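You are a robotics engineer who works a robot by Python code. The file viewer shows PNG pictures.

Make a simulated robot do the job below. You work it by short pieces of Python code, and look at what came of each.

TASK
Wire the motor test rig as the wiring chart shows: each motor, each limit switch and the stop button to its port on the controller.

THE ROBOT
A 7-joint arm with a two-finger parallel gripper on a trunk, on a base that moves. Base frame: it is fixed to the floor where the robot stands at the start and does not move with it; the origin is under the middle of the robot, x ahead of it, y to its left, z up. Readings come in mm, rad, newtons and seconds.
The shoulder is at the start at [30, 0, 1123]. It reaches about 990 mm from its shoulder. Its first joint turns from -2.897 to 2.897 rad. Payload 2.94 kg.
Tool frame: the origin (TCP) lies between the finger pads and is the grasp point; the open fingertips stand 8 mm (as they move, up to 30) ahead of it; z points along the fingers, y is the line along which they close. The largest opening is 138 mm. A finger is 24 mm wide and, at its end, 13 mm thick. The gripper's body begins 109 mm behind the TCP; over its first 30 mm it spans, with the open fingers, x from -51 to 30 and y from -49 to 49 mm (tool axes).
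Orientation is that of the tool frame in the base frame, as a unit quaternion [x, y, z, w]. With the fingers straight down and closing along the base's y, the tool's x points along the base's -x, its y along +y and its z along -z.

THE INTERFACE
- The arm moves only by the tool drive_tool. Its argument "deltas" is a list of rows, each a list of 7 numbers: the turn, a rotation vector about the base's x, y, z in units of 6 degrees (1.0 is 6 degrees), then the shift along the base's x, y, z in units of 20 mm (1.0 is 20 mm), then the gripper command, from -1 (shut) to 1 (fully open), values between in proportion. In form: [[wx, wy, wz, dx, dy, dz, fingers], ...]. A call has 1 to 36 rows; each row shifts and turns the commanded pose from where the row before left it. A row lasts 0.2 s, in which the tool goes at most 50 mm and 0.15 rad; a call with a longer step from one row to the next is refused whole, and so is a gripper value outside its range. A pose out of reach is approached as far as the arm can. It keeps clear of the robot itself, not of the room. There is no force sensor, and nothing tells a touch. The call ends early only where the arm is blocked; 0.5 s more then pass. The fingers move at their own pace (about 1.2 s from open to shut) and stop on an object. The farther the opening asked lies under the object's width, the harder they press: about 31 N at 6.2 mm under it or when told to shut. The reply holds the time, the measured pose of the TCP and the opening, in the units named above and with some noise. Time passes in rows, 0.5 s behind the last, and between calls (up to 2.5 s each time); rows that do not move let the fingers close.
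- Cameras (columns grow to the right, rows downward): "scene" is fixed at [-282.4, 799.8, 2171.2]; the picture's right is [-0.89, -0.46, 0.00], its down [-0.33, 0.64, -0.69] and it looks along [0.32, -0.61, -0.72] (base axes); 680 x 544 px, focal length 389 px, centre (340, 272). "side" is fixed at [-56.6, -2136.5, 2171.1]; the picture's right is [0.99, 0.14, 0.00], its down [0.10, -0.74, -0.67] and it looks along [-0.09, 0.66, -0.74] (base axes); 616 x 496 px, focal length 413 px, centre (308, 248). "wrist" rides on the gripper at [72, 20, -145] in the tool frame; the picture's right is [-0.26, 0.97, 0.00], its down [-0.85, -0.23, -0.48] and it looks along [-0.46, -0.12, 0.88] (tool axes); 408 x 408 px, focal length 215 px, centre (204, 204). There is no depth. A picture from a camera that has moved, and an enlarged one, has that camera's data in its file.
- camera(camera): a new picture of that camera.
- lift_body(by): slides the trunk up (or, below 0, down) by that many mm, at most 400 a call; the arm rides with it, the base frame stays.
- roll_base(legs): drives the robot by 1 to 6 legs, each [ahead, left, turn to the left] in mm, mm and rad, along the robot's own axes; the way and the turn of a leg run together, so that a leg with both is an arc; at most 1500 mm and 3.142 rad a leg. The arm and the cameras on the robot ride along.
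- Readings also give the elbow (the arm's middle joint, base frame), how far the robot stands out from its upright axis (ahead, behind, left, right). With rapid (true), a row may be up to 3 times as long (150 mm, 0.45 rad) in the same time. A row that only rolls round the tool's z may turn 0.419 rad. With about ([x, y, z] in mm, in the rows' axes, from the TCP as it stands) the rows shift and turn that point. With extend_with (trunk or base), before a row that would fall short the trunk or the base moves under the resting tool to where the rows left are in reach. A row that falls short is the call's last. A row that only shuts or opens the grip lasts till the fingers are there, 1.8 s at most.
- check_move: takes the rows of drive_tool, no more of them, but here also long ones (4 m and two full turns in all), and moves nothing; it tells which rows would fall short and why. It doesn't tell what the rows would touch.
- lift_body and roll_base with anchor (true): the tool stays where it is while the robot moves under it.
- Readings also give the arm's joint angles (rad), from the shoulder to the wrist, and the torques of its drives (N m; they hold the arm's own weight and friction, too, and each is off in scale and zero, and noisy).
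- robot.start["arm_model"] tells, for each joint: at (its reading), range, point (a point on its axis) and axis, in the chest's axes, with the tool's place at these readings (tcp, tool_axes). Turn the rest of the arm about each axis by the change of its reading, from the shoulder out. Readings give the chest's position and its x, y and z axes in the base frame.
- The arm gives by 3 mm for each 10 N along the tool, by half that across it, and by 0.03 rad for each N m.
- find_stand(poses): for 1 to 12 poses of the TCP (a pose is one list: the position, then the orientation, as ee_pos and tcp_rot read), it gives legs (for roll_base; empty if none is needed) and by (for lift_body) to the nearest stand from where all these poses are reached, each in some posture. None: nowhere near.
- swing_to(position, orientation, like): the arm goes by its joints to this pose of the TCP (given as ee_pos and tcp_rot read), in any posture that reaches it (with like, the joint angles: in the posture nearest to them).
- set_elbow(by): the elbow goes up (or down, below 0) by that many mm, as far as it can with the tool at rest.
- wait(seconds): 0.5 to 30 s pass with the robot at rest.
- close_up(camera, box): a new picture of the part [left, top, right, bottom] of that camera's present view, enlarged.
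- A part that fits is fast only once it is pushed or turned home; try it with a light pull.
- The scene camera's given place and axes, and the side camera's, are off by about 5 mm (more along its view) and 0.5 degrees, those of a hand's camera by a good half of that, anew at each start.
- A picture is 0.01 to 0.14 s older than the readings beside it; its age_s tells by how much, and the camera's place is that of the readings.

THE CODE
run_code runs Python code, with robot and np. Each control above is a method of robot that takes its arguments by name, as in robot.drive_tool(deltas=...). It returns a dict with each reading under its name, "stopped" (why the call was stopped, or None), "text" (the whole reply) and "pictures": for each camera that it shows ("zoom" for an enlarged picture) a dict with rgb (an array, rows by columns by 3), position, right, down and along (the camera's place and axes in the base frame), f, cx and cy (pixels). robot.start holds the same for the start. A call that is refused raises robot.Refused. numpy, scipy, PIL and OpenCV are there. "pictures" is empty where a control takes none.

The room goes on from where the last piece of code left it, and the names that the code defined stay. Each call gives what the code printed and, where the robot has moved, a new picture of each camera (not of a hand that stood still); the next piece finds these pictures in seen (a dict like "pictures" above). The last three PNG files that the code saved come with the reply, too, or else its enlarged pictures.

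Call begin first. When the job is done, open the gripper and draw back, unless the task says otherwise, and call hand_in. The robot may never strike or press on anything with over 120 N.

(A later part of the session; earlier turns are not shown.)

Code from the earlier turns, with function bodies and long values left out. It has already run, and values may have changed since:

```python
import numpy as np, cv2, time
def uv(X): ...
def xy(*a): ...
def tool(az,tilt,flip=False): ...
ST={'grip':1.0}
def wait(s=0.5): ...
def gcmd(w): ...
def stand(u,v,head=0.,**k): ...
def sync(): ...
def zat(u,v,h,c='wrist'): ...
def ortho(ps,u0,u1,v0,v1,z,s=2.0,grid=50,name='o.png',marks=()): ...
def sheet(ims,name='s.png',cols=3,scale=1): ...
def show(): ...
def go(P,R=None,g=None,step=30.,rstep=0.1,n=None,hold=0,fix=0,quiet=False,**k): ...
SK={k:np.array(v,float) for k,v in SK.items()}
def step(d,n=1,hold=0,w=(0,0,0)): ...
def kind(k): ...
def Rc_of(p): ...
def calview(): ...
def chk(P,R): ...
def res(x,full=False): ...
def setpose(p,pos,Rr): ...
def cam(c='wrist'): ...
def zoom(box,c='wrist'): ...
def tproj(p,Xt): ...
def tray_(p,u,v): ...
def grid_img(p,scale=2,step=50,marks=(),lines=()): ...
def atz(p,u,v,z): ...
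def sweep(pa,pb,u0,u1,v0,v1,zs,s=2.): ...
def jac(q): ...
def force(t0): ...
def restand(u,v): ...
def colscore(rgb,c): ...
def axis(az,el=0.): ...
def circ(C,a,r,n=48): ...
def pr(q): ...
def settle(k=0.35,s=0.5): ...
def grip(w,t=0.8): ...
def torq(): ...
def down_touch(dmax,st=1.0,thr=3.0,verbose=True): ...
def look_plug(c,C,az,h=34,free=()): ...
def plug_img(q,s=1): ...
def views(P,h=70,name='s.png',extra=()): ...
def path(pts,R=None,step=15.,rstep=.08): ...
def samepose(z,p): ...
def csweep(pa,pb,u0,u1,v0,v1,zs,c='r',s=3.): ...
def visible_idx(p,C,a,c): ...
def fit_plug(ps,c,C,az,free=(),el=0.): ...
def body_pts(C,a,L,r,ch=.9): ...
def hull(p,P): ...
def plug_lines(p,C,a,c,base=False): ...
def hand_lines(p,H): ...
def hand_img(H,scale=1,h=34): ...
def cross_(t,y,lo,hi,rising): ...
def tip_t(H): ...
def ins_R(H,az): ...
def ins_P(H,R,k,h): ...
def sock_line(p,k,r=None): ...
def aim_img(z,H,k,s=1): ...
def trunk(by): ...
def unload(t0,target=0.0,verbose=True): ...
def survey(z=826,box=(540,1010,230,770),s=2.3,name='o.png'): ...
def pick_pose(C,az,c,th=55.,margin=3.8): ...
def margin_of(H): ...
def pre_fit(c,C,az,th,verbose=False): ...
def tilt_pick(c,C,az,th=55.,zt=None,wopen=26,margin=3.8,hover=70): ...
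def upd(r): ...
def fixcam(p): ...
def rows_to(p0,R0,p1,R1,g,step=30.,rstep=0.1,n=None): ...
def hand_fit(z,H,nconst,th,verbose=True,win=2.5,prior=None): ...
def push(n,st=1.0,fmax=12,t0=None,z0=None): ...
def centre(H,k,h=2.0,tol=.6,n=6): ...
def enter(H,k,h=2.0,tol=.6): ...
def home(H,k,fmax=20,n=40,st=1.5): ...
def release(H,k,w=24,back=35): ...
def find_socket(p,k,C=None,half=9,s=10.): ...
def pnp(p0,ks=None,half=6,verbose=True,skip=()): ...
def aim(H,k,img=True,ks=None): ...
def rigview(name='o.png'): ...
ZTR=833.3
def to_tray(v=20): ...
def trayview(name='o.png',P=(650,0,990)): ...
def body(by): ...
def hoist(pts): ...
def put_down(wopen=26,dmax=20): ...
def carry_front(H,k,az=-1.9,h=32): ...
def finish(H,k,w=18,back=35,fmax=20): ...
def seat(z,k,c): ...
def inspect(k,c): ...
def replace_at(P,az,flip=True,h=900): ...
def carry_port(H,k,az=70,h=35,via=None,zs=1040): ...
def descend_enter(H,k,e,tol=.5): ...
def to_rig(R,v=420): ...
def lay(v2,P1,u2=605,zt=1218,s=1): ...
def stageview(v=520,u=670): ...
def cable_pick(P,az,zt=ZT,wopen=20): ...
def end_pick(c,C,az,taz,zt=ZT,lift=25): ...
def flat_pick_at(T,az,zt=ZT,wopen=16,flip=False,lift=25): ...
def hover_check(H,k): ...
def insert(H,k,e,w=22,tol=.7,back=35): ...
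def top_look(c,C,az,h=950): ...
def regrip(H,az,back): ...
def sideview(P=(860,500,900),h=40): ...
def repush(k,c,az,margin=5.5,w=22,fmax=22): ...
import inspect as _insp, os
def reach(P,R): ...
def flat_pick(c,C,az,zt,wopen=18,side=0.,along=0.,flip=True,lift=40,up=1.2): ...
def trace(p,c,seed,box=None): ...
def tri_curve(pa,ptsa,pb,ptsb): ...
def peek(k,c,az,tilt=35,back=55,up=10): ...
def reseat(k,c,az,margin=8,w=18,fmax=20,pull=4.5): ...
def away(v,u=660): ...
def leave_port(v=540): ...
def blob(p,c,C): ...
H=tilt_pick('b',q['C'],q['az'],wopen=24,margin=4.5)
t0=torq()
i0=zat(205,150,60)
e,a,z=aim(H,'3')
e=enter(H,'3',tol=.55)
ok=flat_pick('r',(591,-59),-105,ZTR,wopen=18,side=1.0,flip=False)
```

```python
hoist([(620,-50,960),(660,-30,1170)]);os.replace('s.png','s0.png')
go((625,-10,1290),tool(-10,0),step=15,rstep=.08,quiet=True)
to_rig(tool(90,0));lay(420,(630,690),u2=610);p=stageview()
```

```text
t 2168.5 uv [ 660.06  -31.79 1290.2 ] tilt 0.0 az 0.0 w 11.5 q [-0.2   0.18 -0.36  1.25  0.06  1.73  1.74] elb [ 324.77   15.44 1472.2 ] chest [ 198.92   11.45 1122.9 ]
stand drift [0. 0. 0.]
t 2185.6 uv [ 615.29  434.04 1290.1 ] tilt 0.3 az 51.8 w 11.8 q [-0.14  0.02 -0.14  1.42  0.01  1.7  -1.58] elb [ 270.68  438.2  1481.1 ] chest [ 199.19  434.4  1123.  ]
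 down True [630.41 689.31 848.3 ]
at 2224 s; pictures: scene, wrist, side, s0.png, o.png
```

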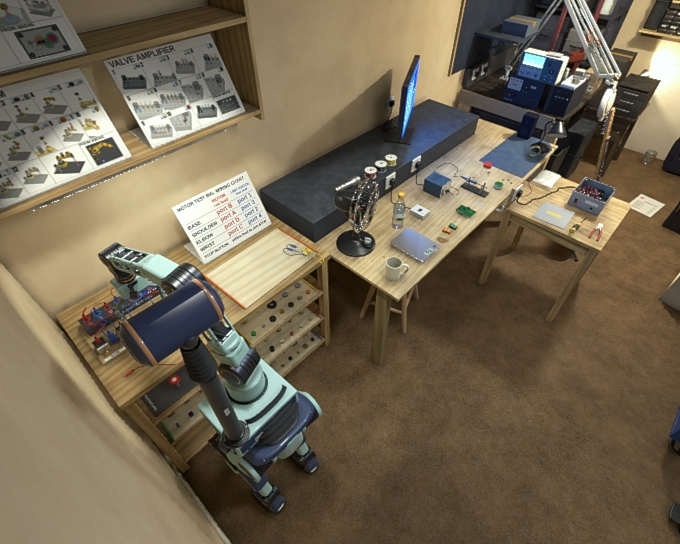

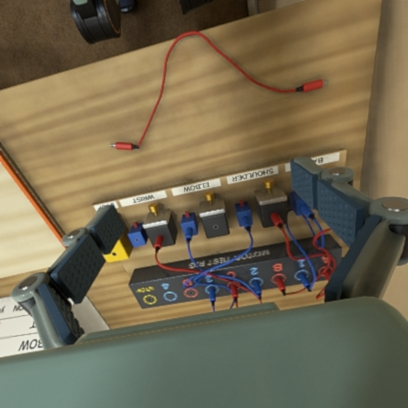

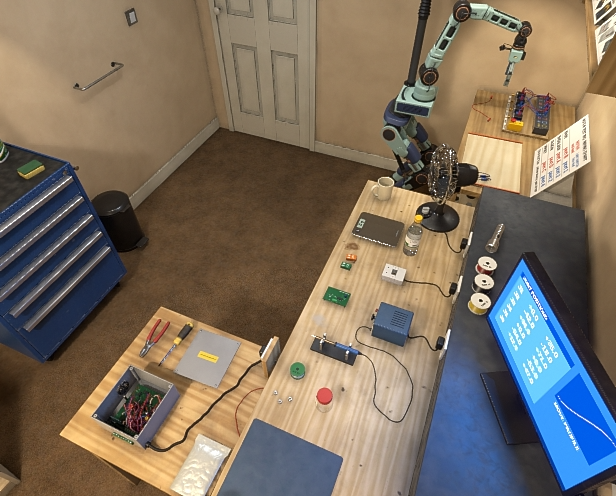

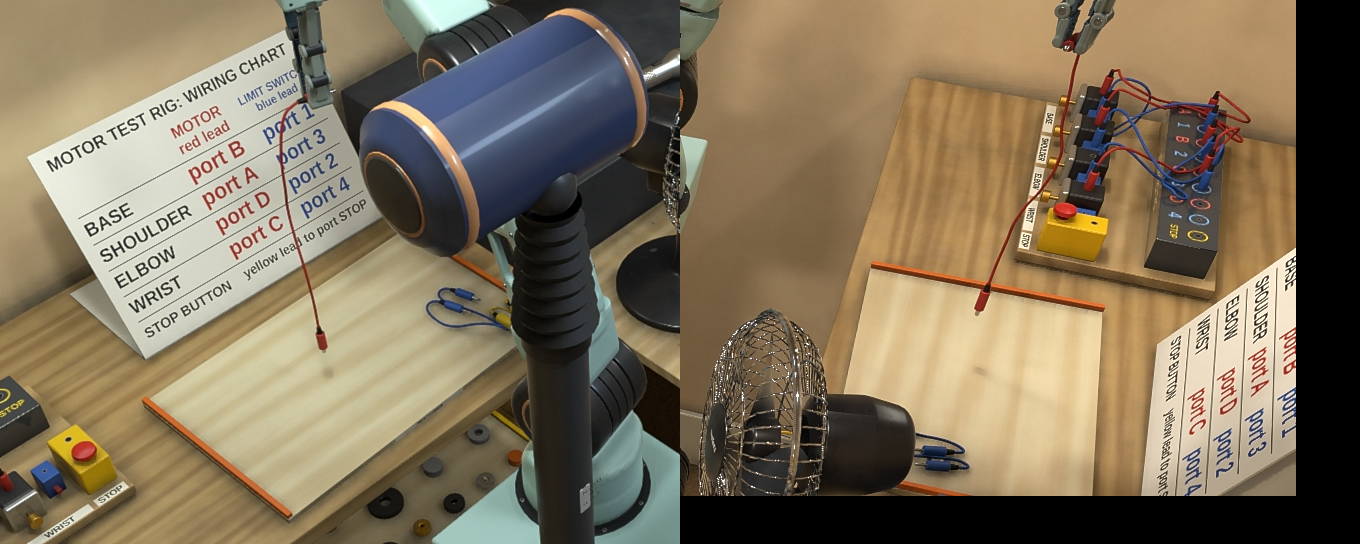

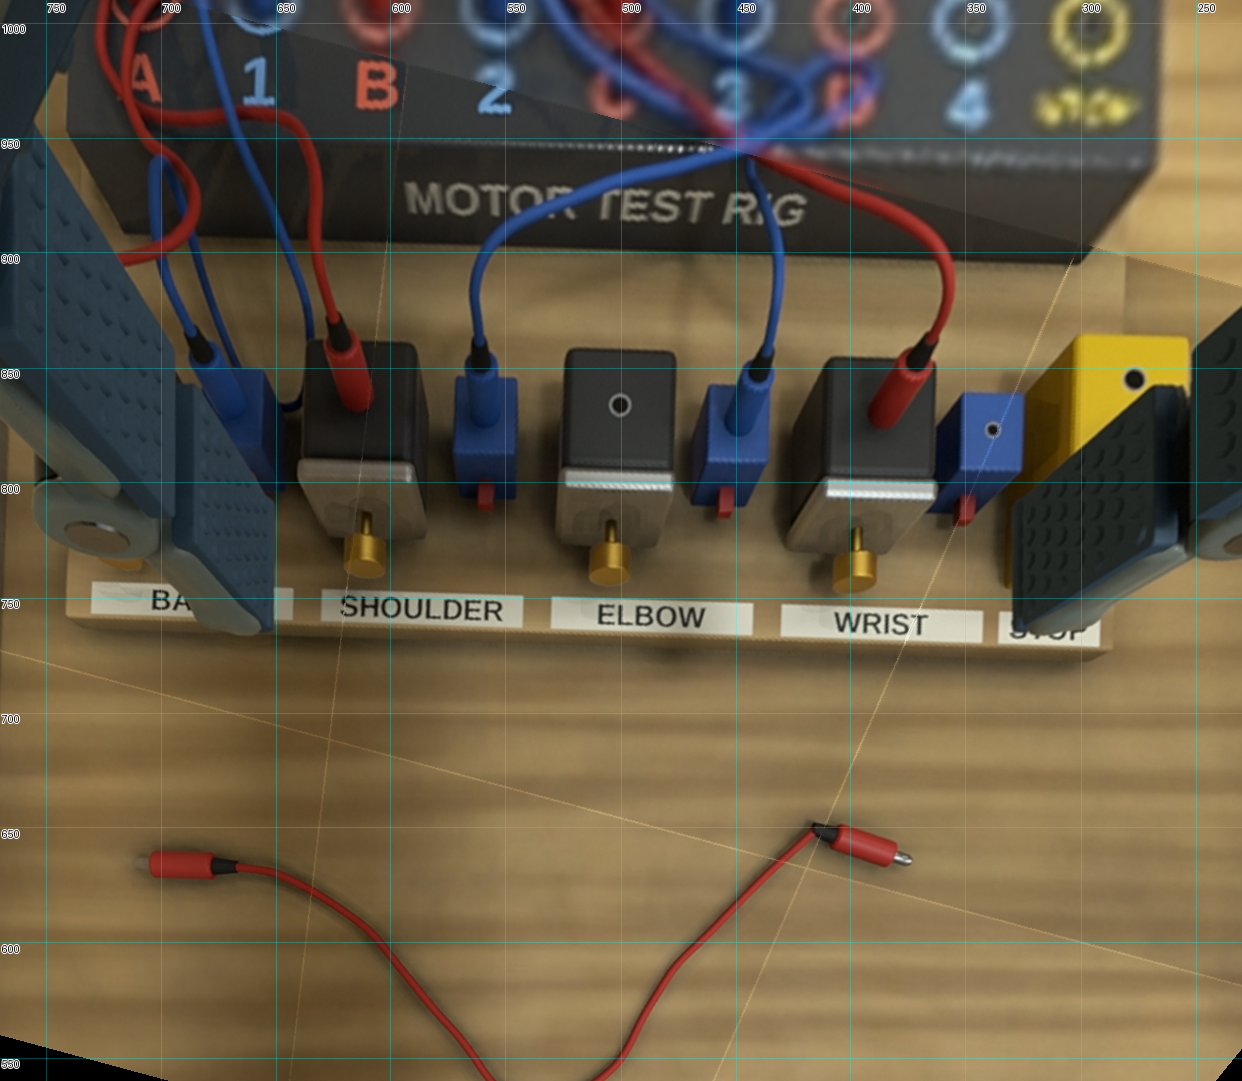

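```python
go((640,410,1010),tool(40,0),g=gcmd(60),quiet=True)
q=top_look('r',(641,394),-108)
H=tilt_pick('r',q['C'],q['az'],wopen=24,margin=4.2);show();os.replace('s.png','s0.png')
if H and margin_of(H)>2: e=carry_front(H,'mE')
```

```text
{'u': 642.36, 'v': 397.09, 'z': 829.2, 'az': -108.86, 'el': 0.0, 'L': 26.0, 'r': 5.8, 'rms': 0.11}
 hover: daz -0.2 shift [-0.81  0.24 -0.  ] rms 0.33
 down: hit True z 848.5 (plan 847.2) along -1.2 side -0.7 pitch 0.7
 width 11.5 n by touch -17.7 by pose -19.9
 hand C [-6.74  0.   24.98] pitch 1.6 res [ 0.01 -0.19  0.18] edge [13.9  5.3  3.7] wt [1.   1.   0.93]
 margin 2.4
t 2243.0 uv [646.83 412.88 878.63] tilt 54.9 az -108.6 w 11.5 q [-0.54  0.74 -0.22  1.68 -0.57  1.44 -0.63] elb [ 462.94  564.37 1267.8 ] chest [ 200.17  435.05 1023.3 ]
t 2253.7 uv [774.59 510.91 953.43] tilt 36.3 az -1.4 w 12.0 q [-0.42  0.19 -0.23  2.08 -0.35  0.27  0.54] elb [ 326.66  468.5  1367.1 ] chest [ 200.17  435.05 1023.3 ]
 tip-socket [-1.99  2.28 32.76] lean [-0.2  0.1] n 5 rms 0.01
 hand C [-6.74  0.   24.99] pitch 1.9 res [-0.  0.  0.] edge [ 4.5 10.6  2.1] wt [1. 1. 0.]
at 2254 s; pictures: scene, wrist, side, s0.png, s.png
```

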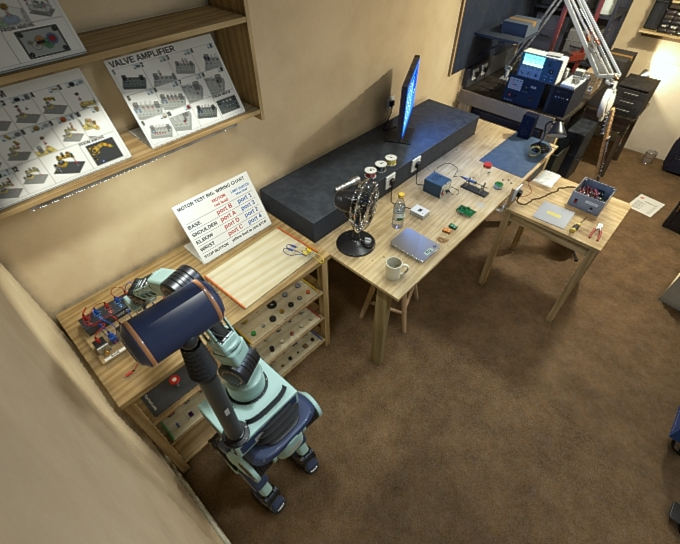

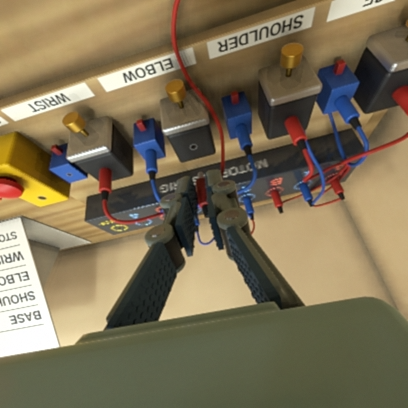

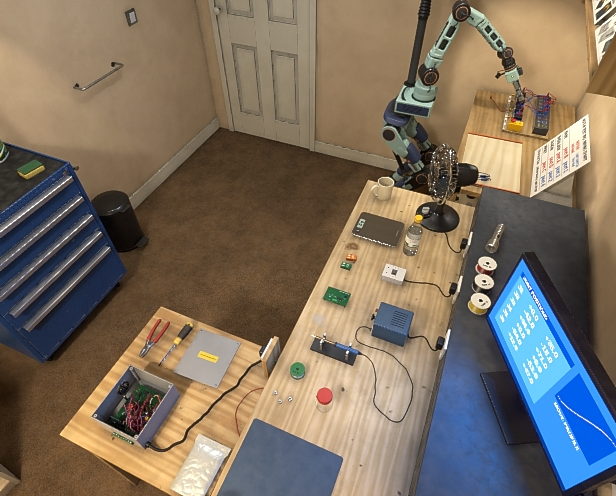

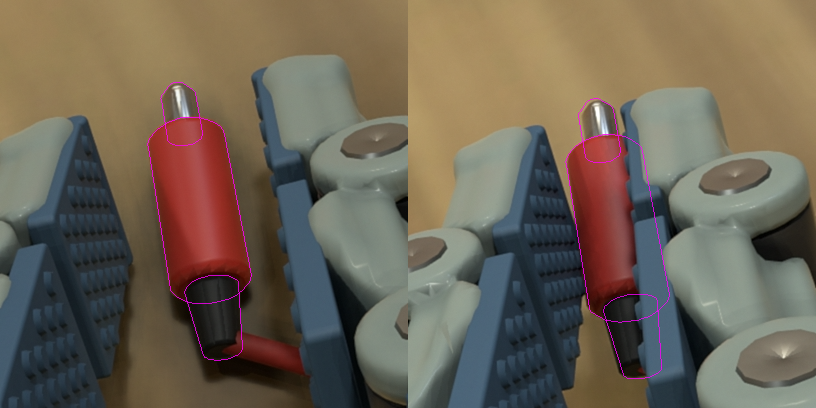

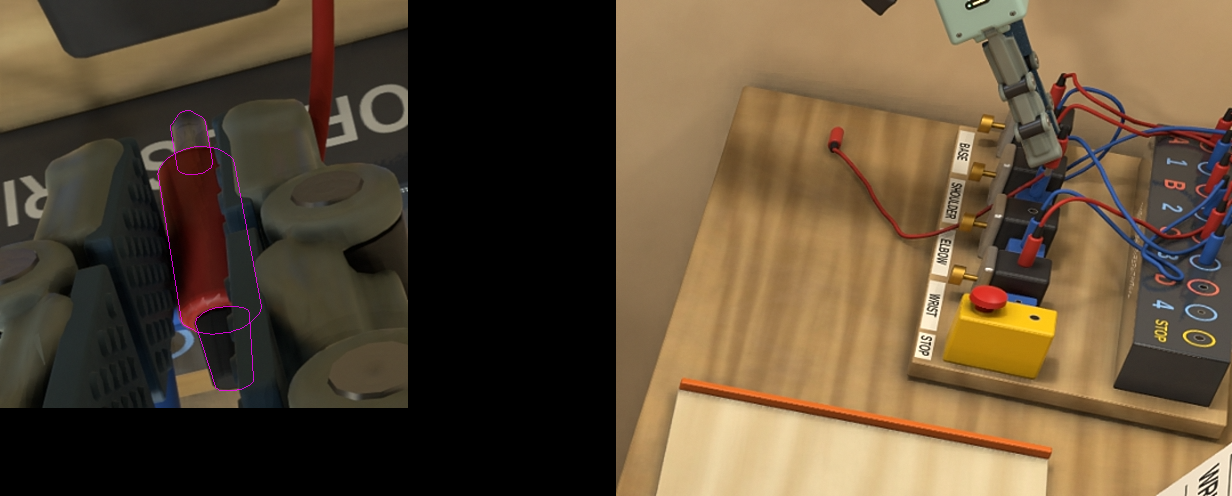

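```python
def descend_enter(H,k,e,tol=.5):
    t0=torq();step(-e+[0,0,3.5],n=5);wait(.7);f=force(t0)
    if f[2]<-4 or np.linalg.norm(f)>8: print('force on the way down',f);return None
    return enter(H,k,tol=tol)
ok=insert(H,'mE',e,w=22,tol=.7);print(ok)
if ok: p=away(520)
```

```text
tip-socket [-0.4   0.71  2.87] lean [-0.2  0.1] n 5 rms 0.04
 tip-socket [ 0.92 -0.81  1.87] lean [-0.2  0.1] n 5 rms 0.04
 tip-socket [-0.47 -0.7   1.87] lean [-0.2  0.1] n 5 rms 0.05
 tip-socket [-0.48 -0.7   1.84] lean [-0.2  0.1] n 5 rms 0.05
 tip-socket [-0.39  0.67  1.76] lean [-0.1  0.1] n 4 rms 0.01
 tip-socket [ 0.39 -0.01  2.74] lean [-0.2  0.1] n 5 rms 0.05
  down/force 1.7/-0.2 3.5/-0.1 4.0/2.2 4.3/4.6 4.4/4.0 6.2/6.7 F [ 1.74 -0.89 -6.72]
 tip-socket [ 0.58 -0.57 -0.61] lean [0.2 0.2] n 4 rms 0.01
not entered
False
at 2267 s; pictures: scene, wrist, side, s0.png
```

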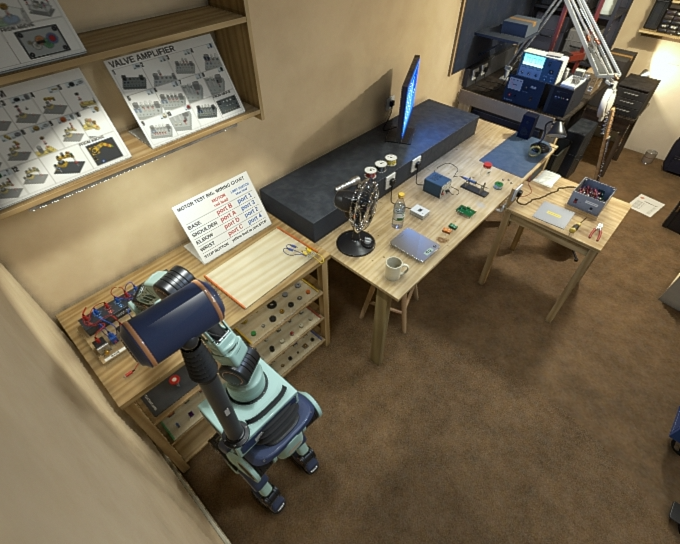

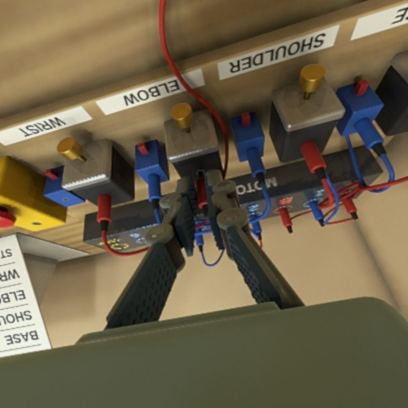

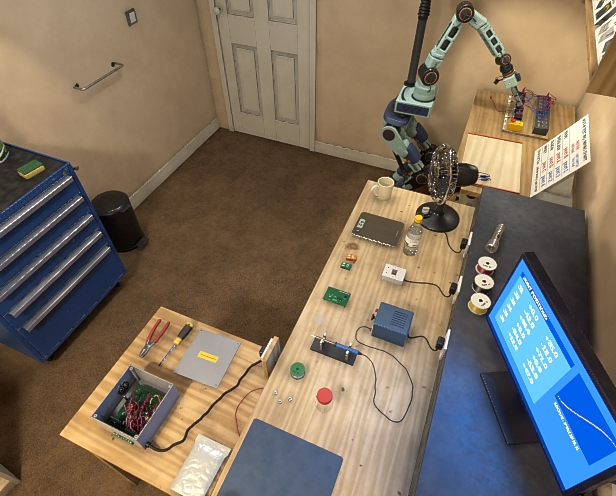

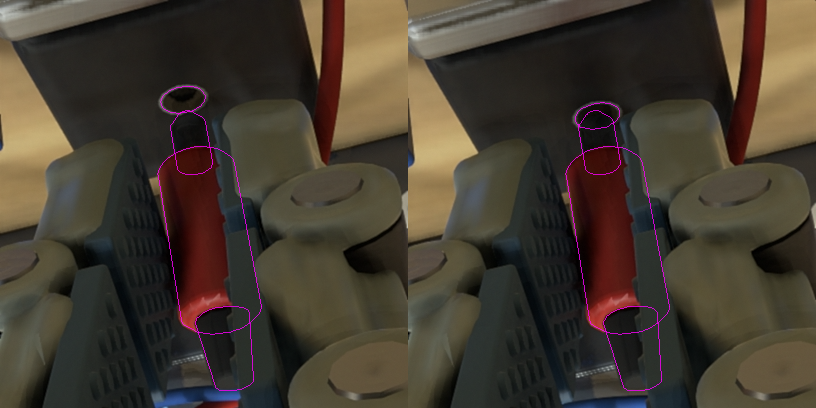

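```python
unload(ST['t0'],-3.5)
for i in range(4):
    step((-.7,.5,0));wait(.6);f=force(ST['t0']);e,a,z=aim(H,'mE');print(f)
    if e[2]<-1.6: break
sheet([aim_img(z,H,'mE'),z])
```

```text
F [ 1.04 -1.63 -2.53] meas [776.48 507.35 918.43]
 tip-socket [-0.   -0.32 -0.82] lean [-0.   0.1] n 4 rms 0.01
[-1.66 -1.16 -1.37]
 tip-socket [-0.05 -0.3  -1.07] lean [0.3 0.1] n 4 rms 0.01
[-0.88 -0.3  -2.82]
 tip-socket [-0.09 -0.27 -1.09] lean [ 0.4 -0. ] n 4 rms 0.01
[-2.03  0.72 -3.03]
 tip-socket [-0.65 -0.08 -1.17] lean [ 0.4 -0. ] n 4 rms 0.01
[-2.53  0.85 -2.88]
at 2272 s; pictures: scene, wrist, side, s.png
```

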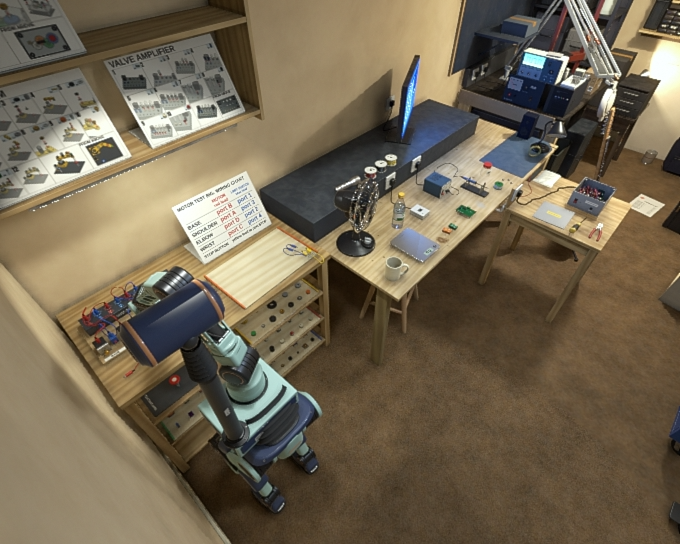

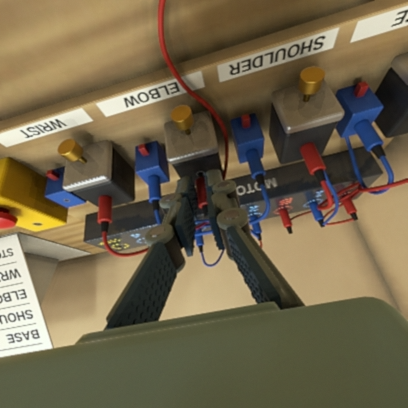

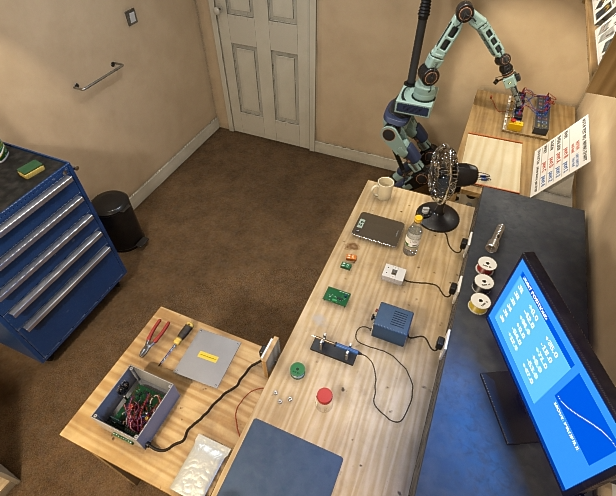

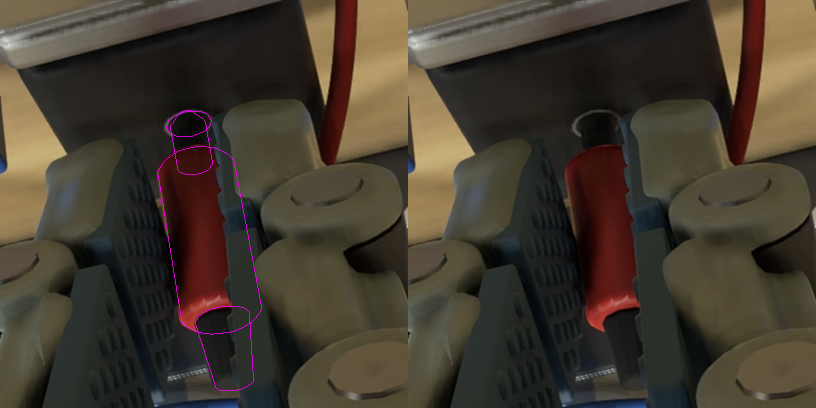

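```python
push(6,1.,8,ST['t0'],ST['z0']);e,a,z=aim(H,'mE');sheet([aim_img(z,H,'mE'),z])
if e[2]<-2.2:
    ok=finish(H,'mE',w=22);print(ok)
    if ok: p=away(520)
```

```text
down/force 5.0/3.1 6.9/5.1 7.1/5.2 7.3/6.4 7.0/7.1 7.2/7.8 F [-2.71  2.07 -7.83]
 tip-socket [-0.66 -0.06 -3.38] lean [0.7 0. ] n 4 rms 0.01
  down/force 7.2/8.7 8.7/10.5 9.1/11.9 12.8/9.8 12.8/11.2 12.9/14.4 13.0/16.8 13.1/18.4 13.2/21.5 F [  0.56   1.87 -21.53]
 tip-socket [-0.18  0.29 -9.01] lean [1.5 0.2] n 4 rms 0.01
  F [-3.39  0.78  3.53] meas [775.3  508.39 911.83]
 tip-socket [-0.77  0.24 -8.95] lean [-0.1 -0.1] n 4 rms 0.01
 seat gap (edge strength) mE [(-0.27, 4.3), (-0.03, 8.6)] n 3 rms 0.01
True
at 2301 s; pictures: scene, wrist, side, s.png, o.png
```

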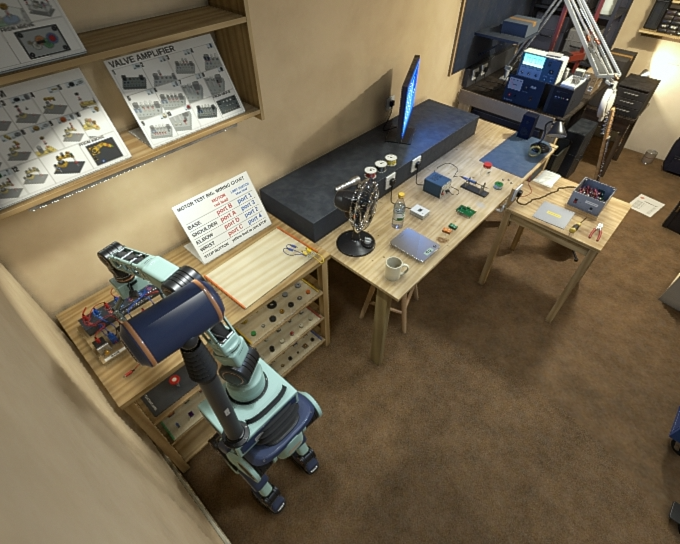

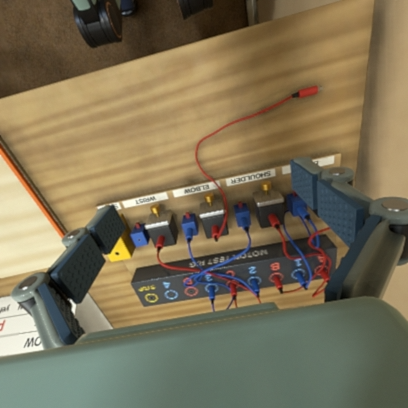

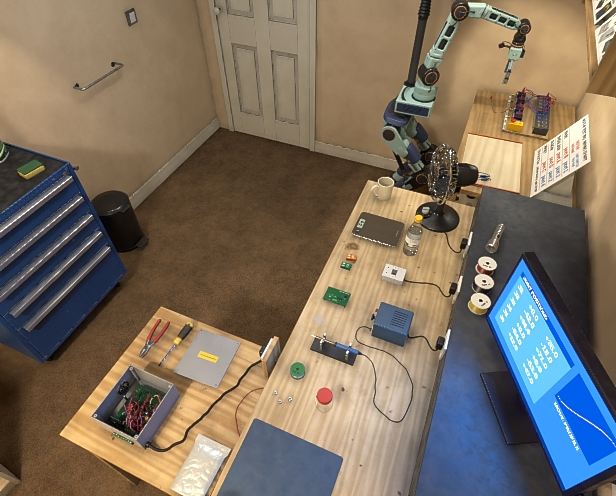

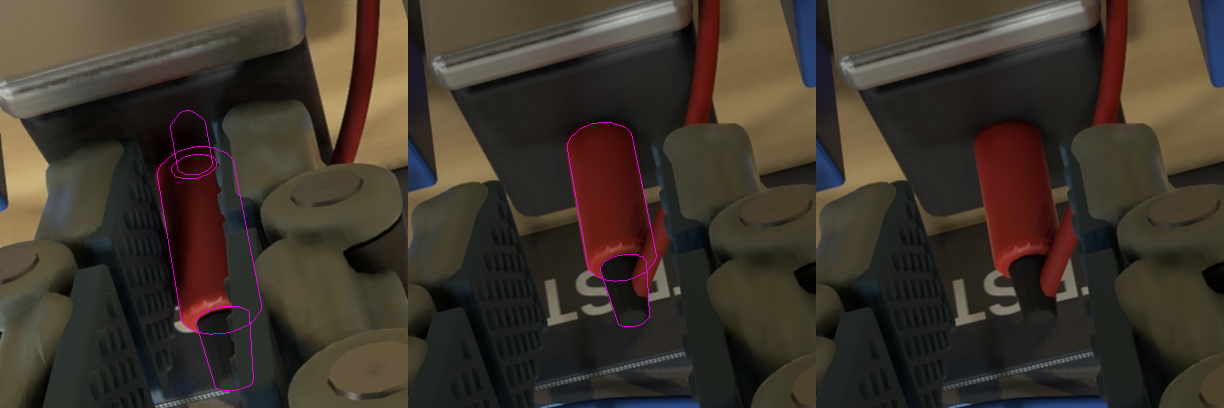

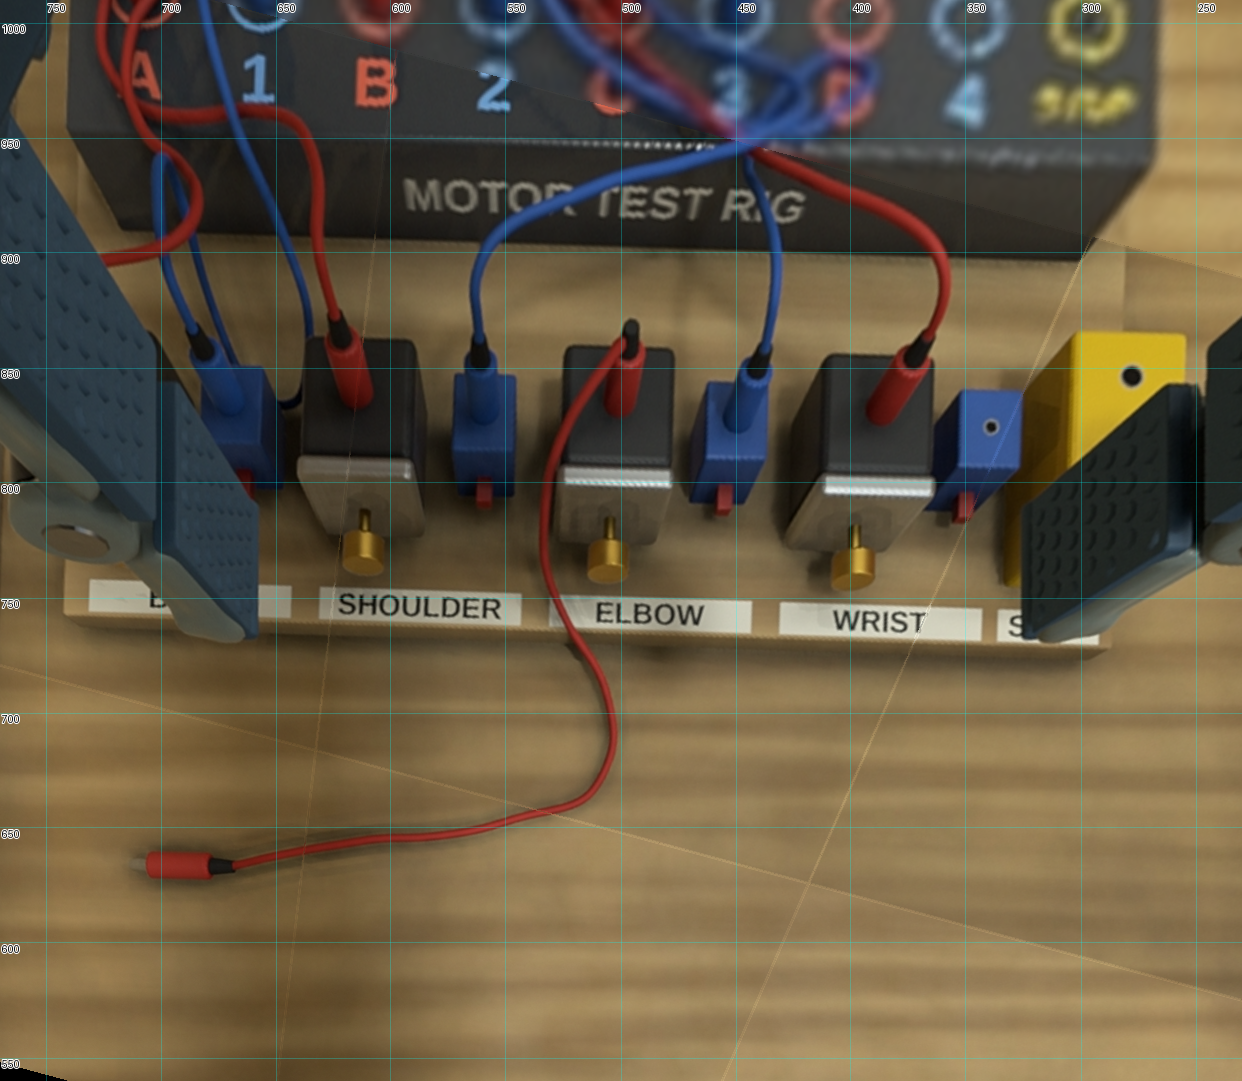

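```python
go((640,650,1010),tool(-60,0),g=gcmd(60),quiet=True)
q=top_look('r',(633,690),88)
H=tilt_pick('r',q['C'],q['az'],wopen=24,margin=5.8);show();os.replace('s.png','s0.png')
if H and margin_of(H)>3:
    R=ins_R(H,70);T=ins_P(H,R,'D',45)
    go((660,640,1010),step=15,quiet=True)
    Rm=ins_R(H,20);print(chk((740,560,1100),Rm)['text'][:200])
    go((740,560,1100),Rm,step=15,rstep=.08,quiet=True)
    path([((850,530,1110),R),(T[0]-10,T[1]+40,1050),T+[0,5,25],T],step=12)
    e=hover_check(H,'D')
```

```text
{'u': 632.27, 'v': 690.56, 'z': 829.2, 'az': 88.35, 'el': 0.0, 'L': 26.0, 'r': 5.8, 'rms': 0.15}
 hover: daz 0.4 shift [ 0.61 -1.73 -0.  ] rms 0.23
 down: hit True z 847.5 (plan 847.2) along -1.1 side -0.0 pitch -0.8
 width 11.8 n by touch -17.7 by pose -18.7
 hand C [-5.22  0.   25.63] pitch -0.1 res [-0.  0.  0.] edge [8.3 7.  0.9] wt [1. 1. 0.]
 margin 4.2
t 2319.4 uv [632.23 668.3  876.04] tilt 55.1 az 88.4 w 11.8 q [-0.24  0.51 -0.24  2.15  1.36  1.12  0.56] elb [ 428.85  475.04 1322.2 ] chest [ 200.56  434.73 1023.9 ]
every row is in reach
t 2336.2 uv [926.84 402.95 967.9 ] tilt 34.9 az 69.9 w 11.8 q [ 0.2   0.98 -0.19  0.71  0.77  1.47 -1.61] elb [ 541.65  362.05 1198.  ] chest [ 200.65  434.75 1023.6 ]
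 tip-socket [-1.28 -4.08 43.89] lean [-0.   0.1] n 4 rms 0.03
 hand C [-5.15  0.   25.74] pitch 0.2 res [-0.01  0.09 -0.08] edge [ 6.6 10.2  4.4] wt [1 1 1]
at 2336 s; pictures: scene, wrist, side, s0.png, s.png
```

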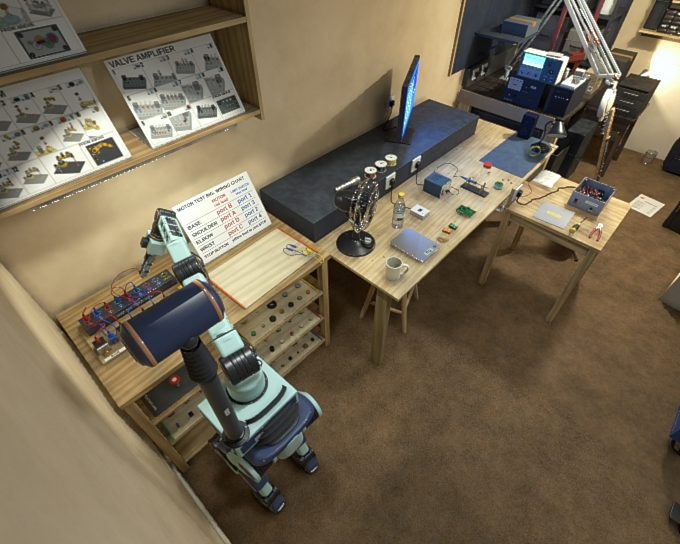

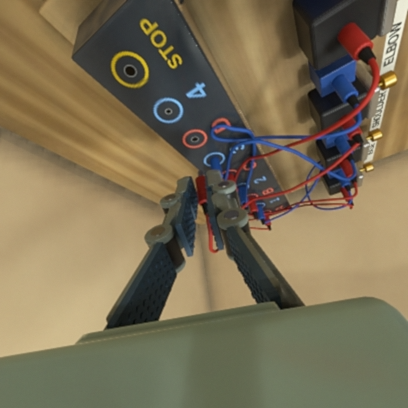

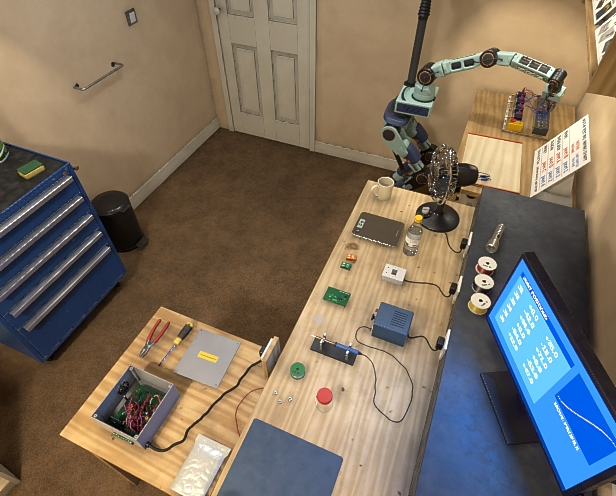

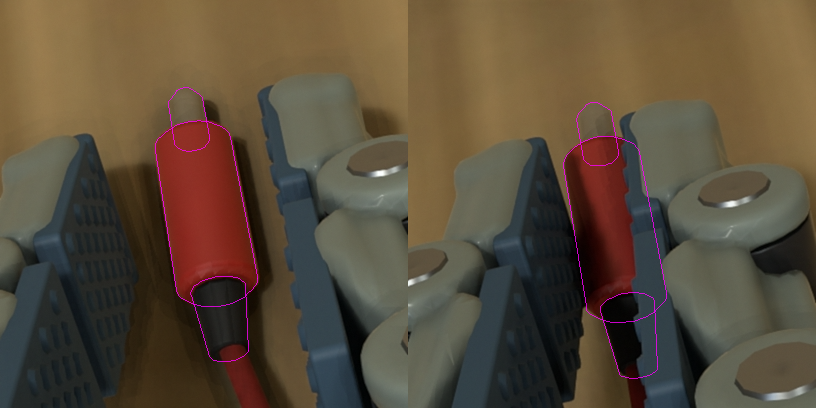

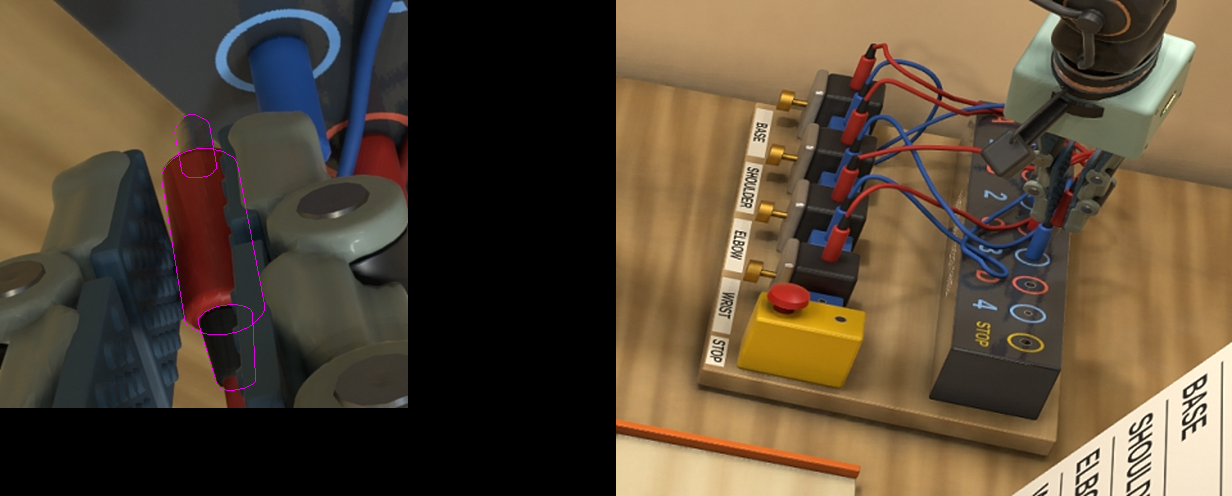

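```python
ok=insert(H,'D',e,w=19,tol=.65,back=45);print(ok)
```

```text
tip-socket [-0.21  1.09  4.17] lean [-0.   0.1] n 3 rms 0.02
 tip-socket [0.4  0.29 2.2 ] lean [-0.1  0.1] n 3 rms 0.02
  down/force 0.0/0.3 1.1/0.4 1.5/2.6 2.5/4.5 2.5/5.3 1.8/5.1 1.9/5.3 4.1/5.6 F [ 1.01  2.04 -5.59]
 tip-socket [-0.21  0.16 -1.83] lean [0.2 0.2] n 2 rms 0.00
  down/force 3.9/7.5 4.4/9.2 5.8/10.6 8.2/9.6 10.1/11.0 10.1/12.4 10.2/13.8 10.2/16.5 10.3/18.1 10.4/20.8 F [  3.78   1.76 -20.81]
 tip-socket [-0.1   0.25 -7.54] lean [0.9 1.1] n 2 rms 0.01
NOT HOME
False
at 2355 s; pictures: scene, wrist, side, s0.png, s.png
```

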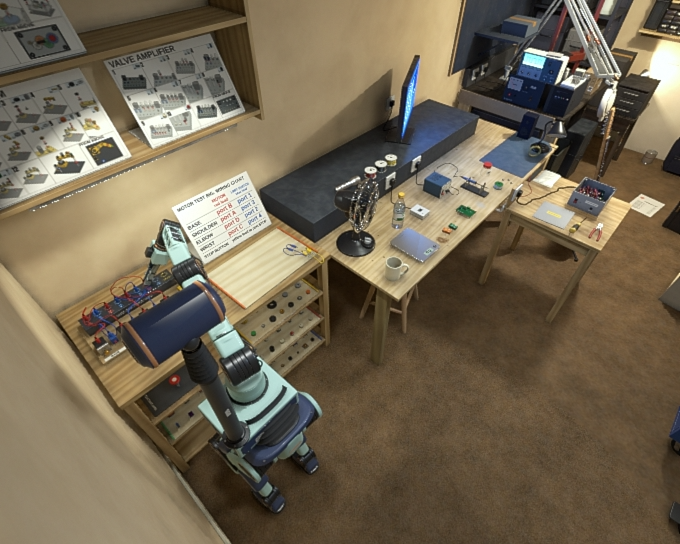

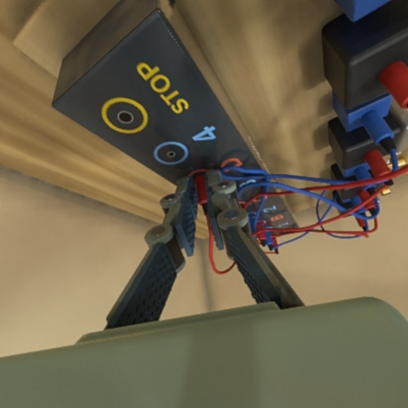

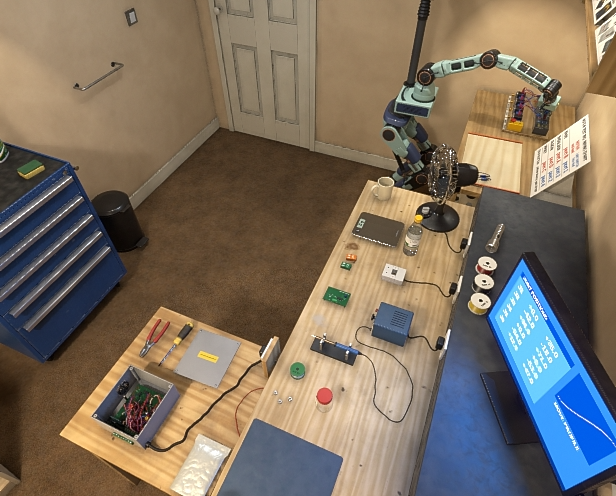

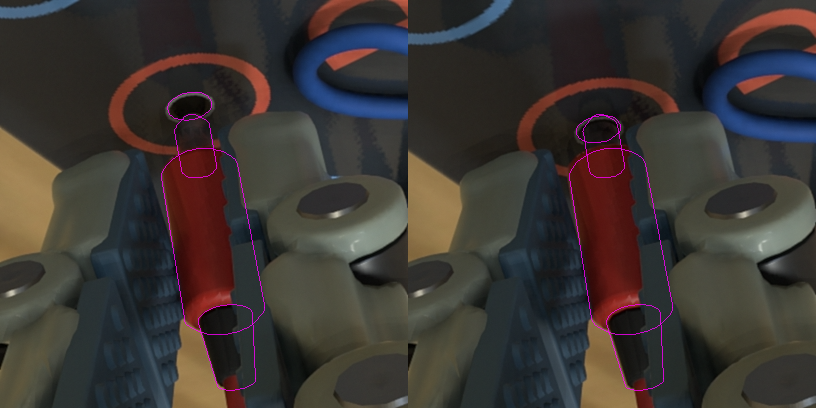

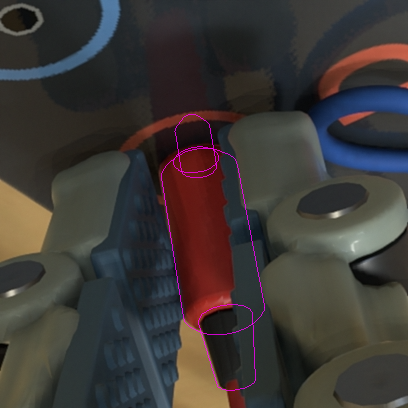

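```python
i1,z1=release(H,'D',19,45);sheet([i1,z1],'s0.png');sync()
reseat('D','r',75,margin=8.5)
```

```text
F [2.05 0.07 4.03] meas [927.59 405.8  916.59]
 tip-socket [-0.23  0.01 -7.42] lean [-0.1  0.1] n 2 rms 0.00
 seat gap (edge strength) D [(0.73, 6.3), (2.27, 10.2)] n 3 rms 0.02
 tip-socket [-3.68 -8.83  1.49] lean [-0.1 -0.2] n 3 rms 0.02
 tip-socket [ 0.05 -0.14 -8.92] lean [-0.2 -0.1] n 2 rms 0.00
12.0
 tip-socket [ 0.1  -0.12 -8.93] lean [-0.2 -0.1] n 2 rms 0.00
  down/force 0.0/2.7 0.1/4.5 0.1/5.9 0.2/8.8 0.3/11.4 0.3/13.2 -0.5/16.1 -0.5/17.6 -0.4/20.3 F [  1.06   2.4  -20.28]
 tip-socket [ 0.13 -0.04 -9.1 ] lean [0.7 0.6] n 2 rms 0.00
  F [-1.18  2.62  4.27] meas [931.51 407.   919.99]
 tip-socket [-0.08 -0.08 -8.97] lean [-0.3 -0.5] n 2 rms 0.00
 tip-socket [-0.03  0.01 -8.97] lean [-0.  -0.1] n 2 rms 0.00
 seat gap (edge strength) D [(0.71, 7.1), (2.13, 11.0)] n 4 rms 0.02
at 2392 s; pictures: scene, wrist, side, s0.png, s.png
```

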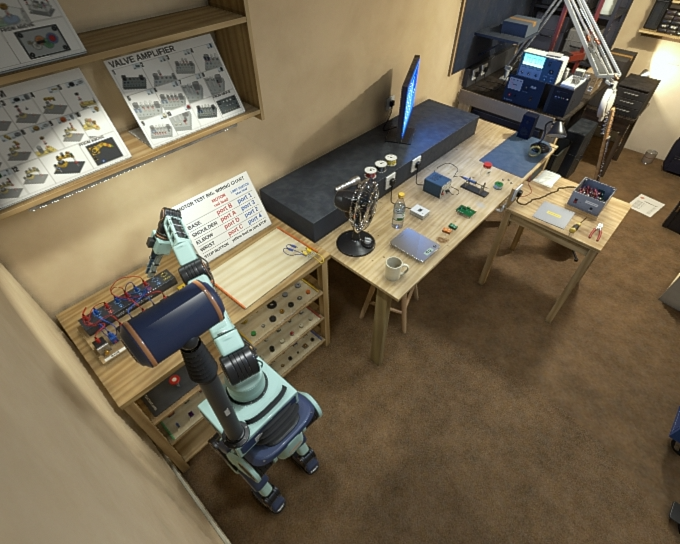

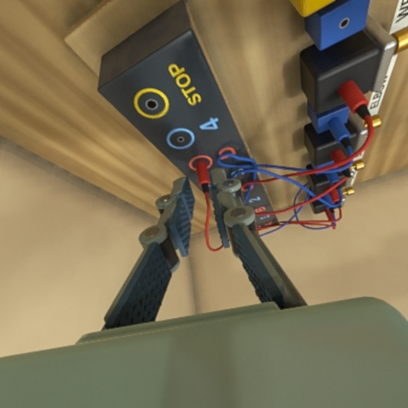

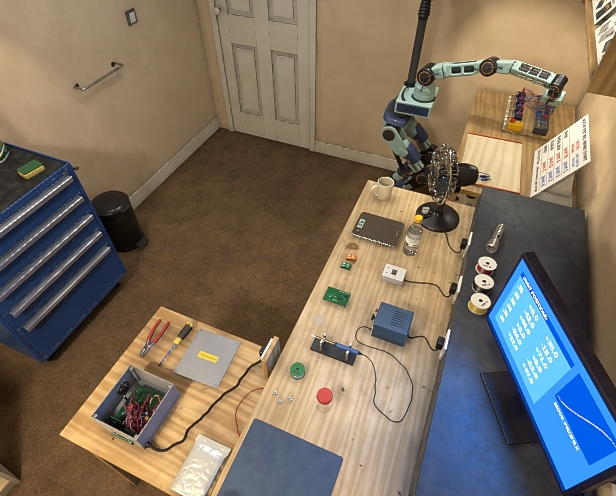

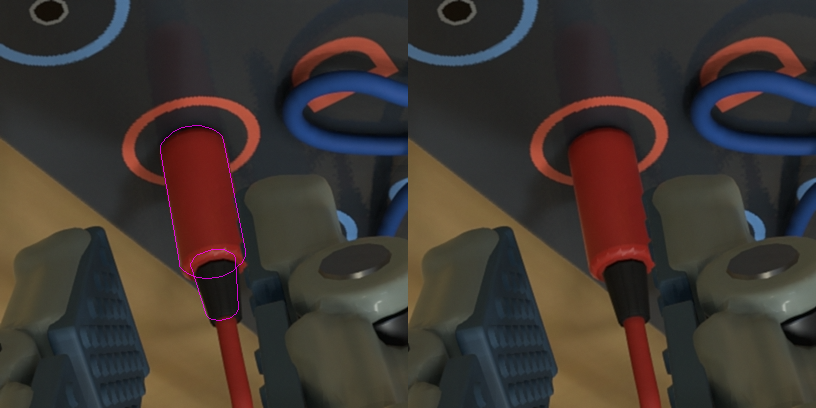

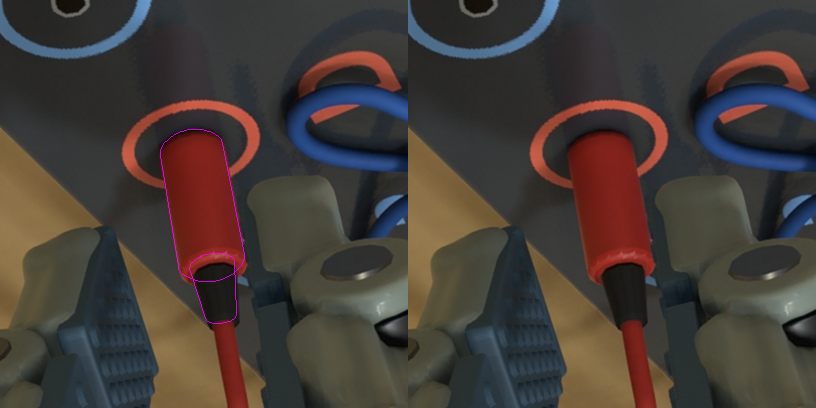

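```python
sync();zt=uv(ST['R'][:,2]);step(-zt*20+[0,0,30],n=4)
R=tool(-3,35);go(SK['D']+[0,0,35]-uv(R[:,2])*85,R,step=12,rstep=.08,quiet=True);settle(.7)
reseat('D','r',-3,margin=8.5)
```

```text
tip-socket [-7.87  1.02  2.13] lean [ 0.1 -0.1] n 3 rms 0.01
 tip-socket [ 0.59  0.42 -9.53] lean [ 0.2 -0.1] n 2 rms 0.00
 tip-socket [-0.25  1.24 -9.37] lean [0.2 0. ] n 2 rms 0.01
 tip-socket [-0.24  1.25 -9.41] lean [0.2 0. ] n 2 rms 0.01
11.8
 tip-socket [ 0.51  0.5  -9.53] lean [0.2 0. ] n 2 rms 0.01
  down/force -0.0/1.8 -0.0/4.9 0.1/6.3 0.1/8.0 0.4/8.7 1.4/12.6 1.5/13.8 1.6/16.4 1.7/17.9 1.8/20.7 F [  0.44  -3.62 -20.69]
 tip-socket [  1.28   0.04 -10.19] lean [1.6 0.1] n 2 rms 0.01
  F [-1.97 -2.31  4.55] meas [919.54 423.09 918.1 ]
 tip-socket [  0.88  -0.05 -10.21] lean [-0.1  0.1] n 2 rms 0.01
 tip-socket [ 0.51  0.09 -9.92] lean [0.3 0.2] n 2 rms 0.01
 seat gap (edge strength) D [(0.02, 5.6), (0.68, 11.9)] n 5 rms 0.03
at 2428 s; pictures: scene, wrist, side, s.png
```

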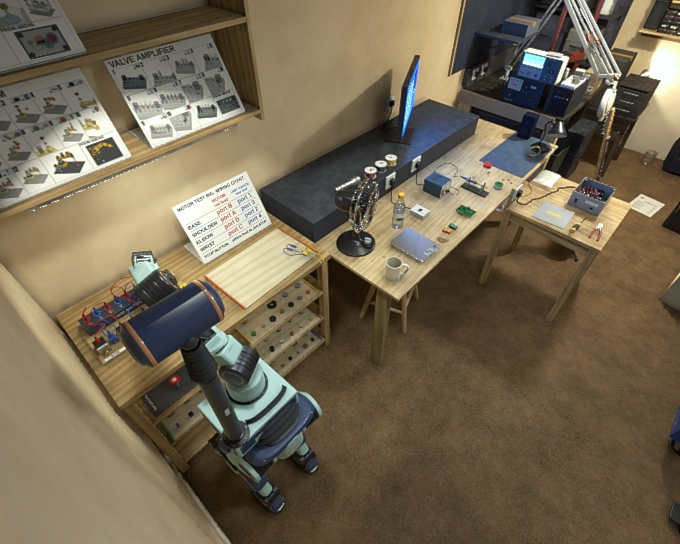

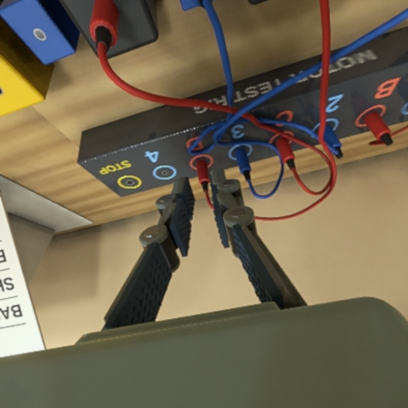

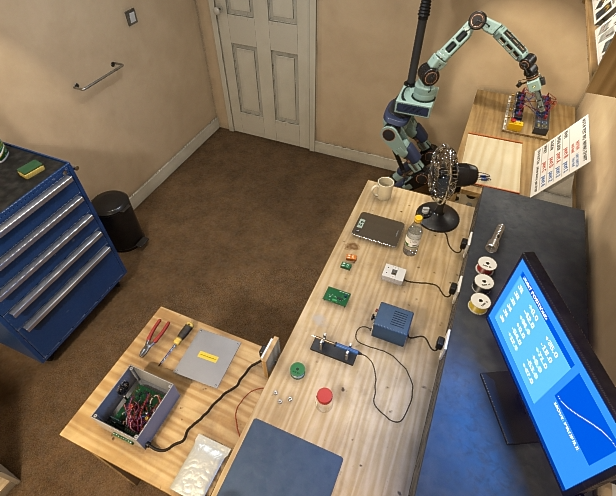

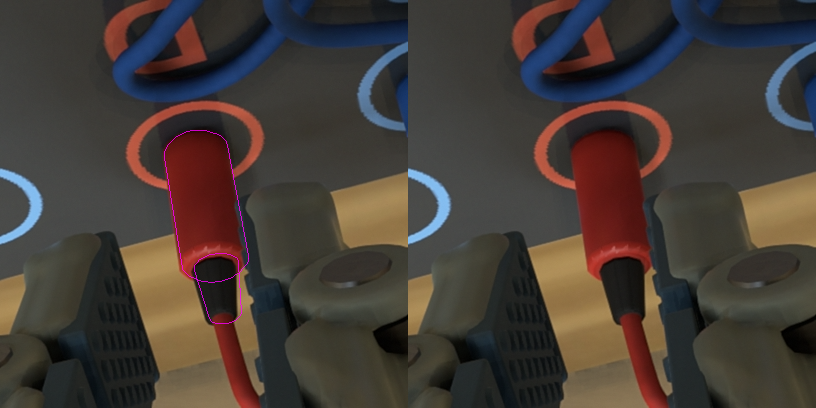

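```python
p=leave_port(480);os.replace('o.png','o0.png');sheet([sideview((860,480,900),35)],'s0.png')
to_tray(0);go((660,-170,990),tool(0,0),g=1.0,quiet=True);settle(.6,.8);p=survey(838,(460,760,-320,-80),4.,'o.png');show()
```

```text
stand drift [-0.02  0.1   0.  ]
t 2442.9 uv [ 638.38   -1.01 1057.2 ] tilt 0.2 az -38.6 w 138.2 q [-0.79  0.1  -0.84  1.74  0.08  1.33 -0.07] elb [ 288.73   24.17 1377.2 ] chest [ 201.74    3.59 1024.1 ]
t 2446.1 uv [ 657.84 -170.74  991.9 ] tilt 0.2 az 96.6 w 138.2 q [-0.32  0.36 -0.87  1.69  0.29  1.23 -0.63] elb [ 380.11   19.68 1351.3 ] chest [ 201.74    3.59 1024.1 ]
at 2446 s; pictures: scene, wrist, side, o0.png, s0.png, o.png
```

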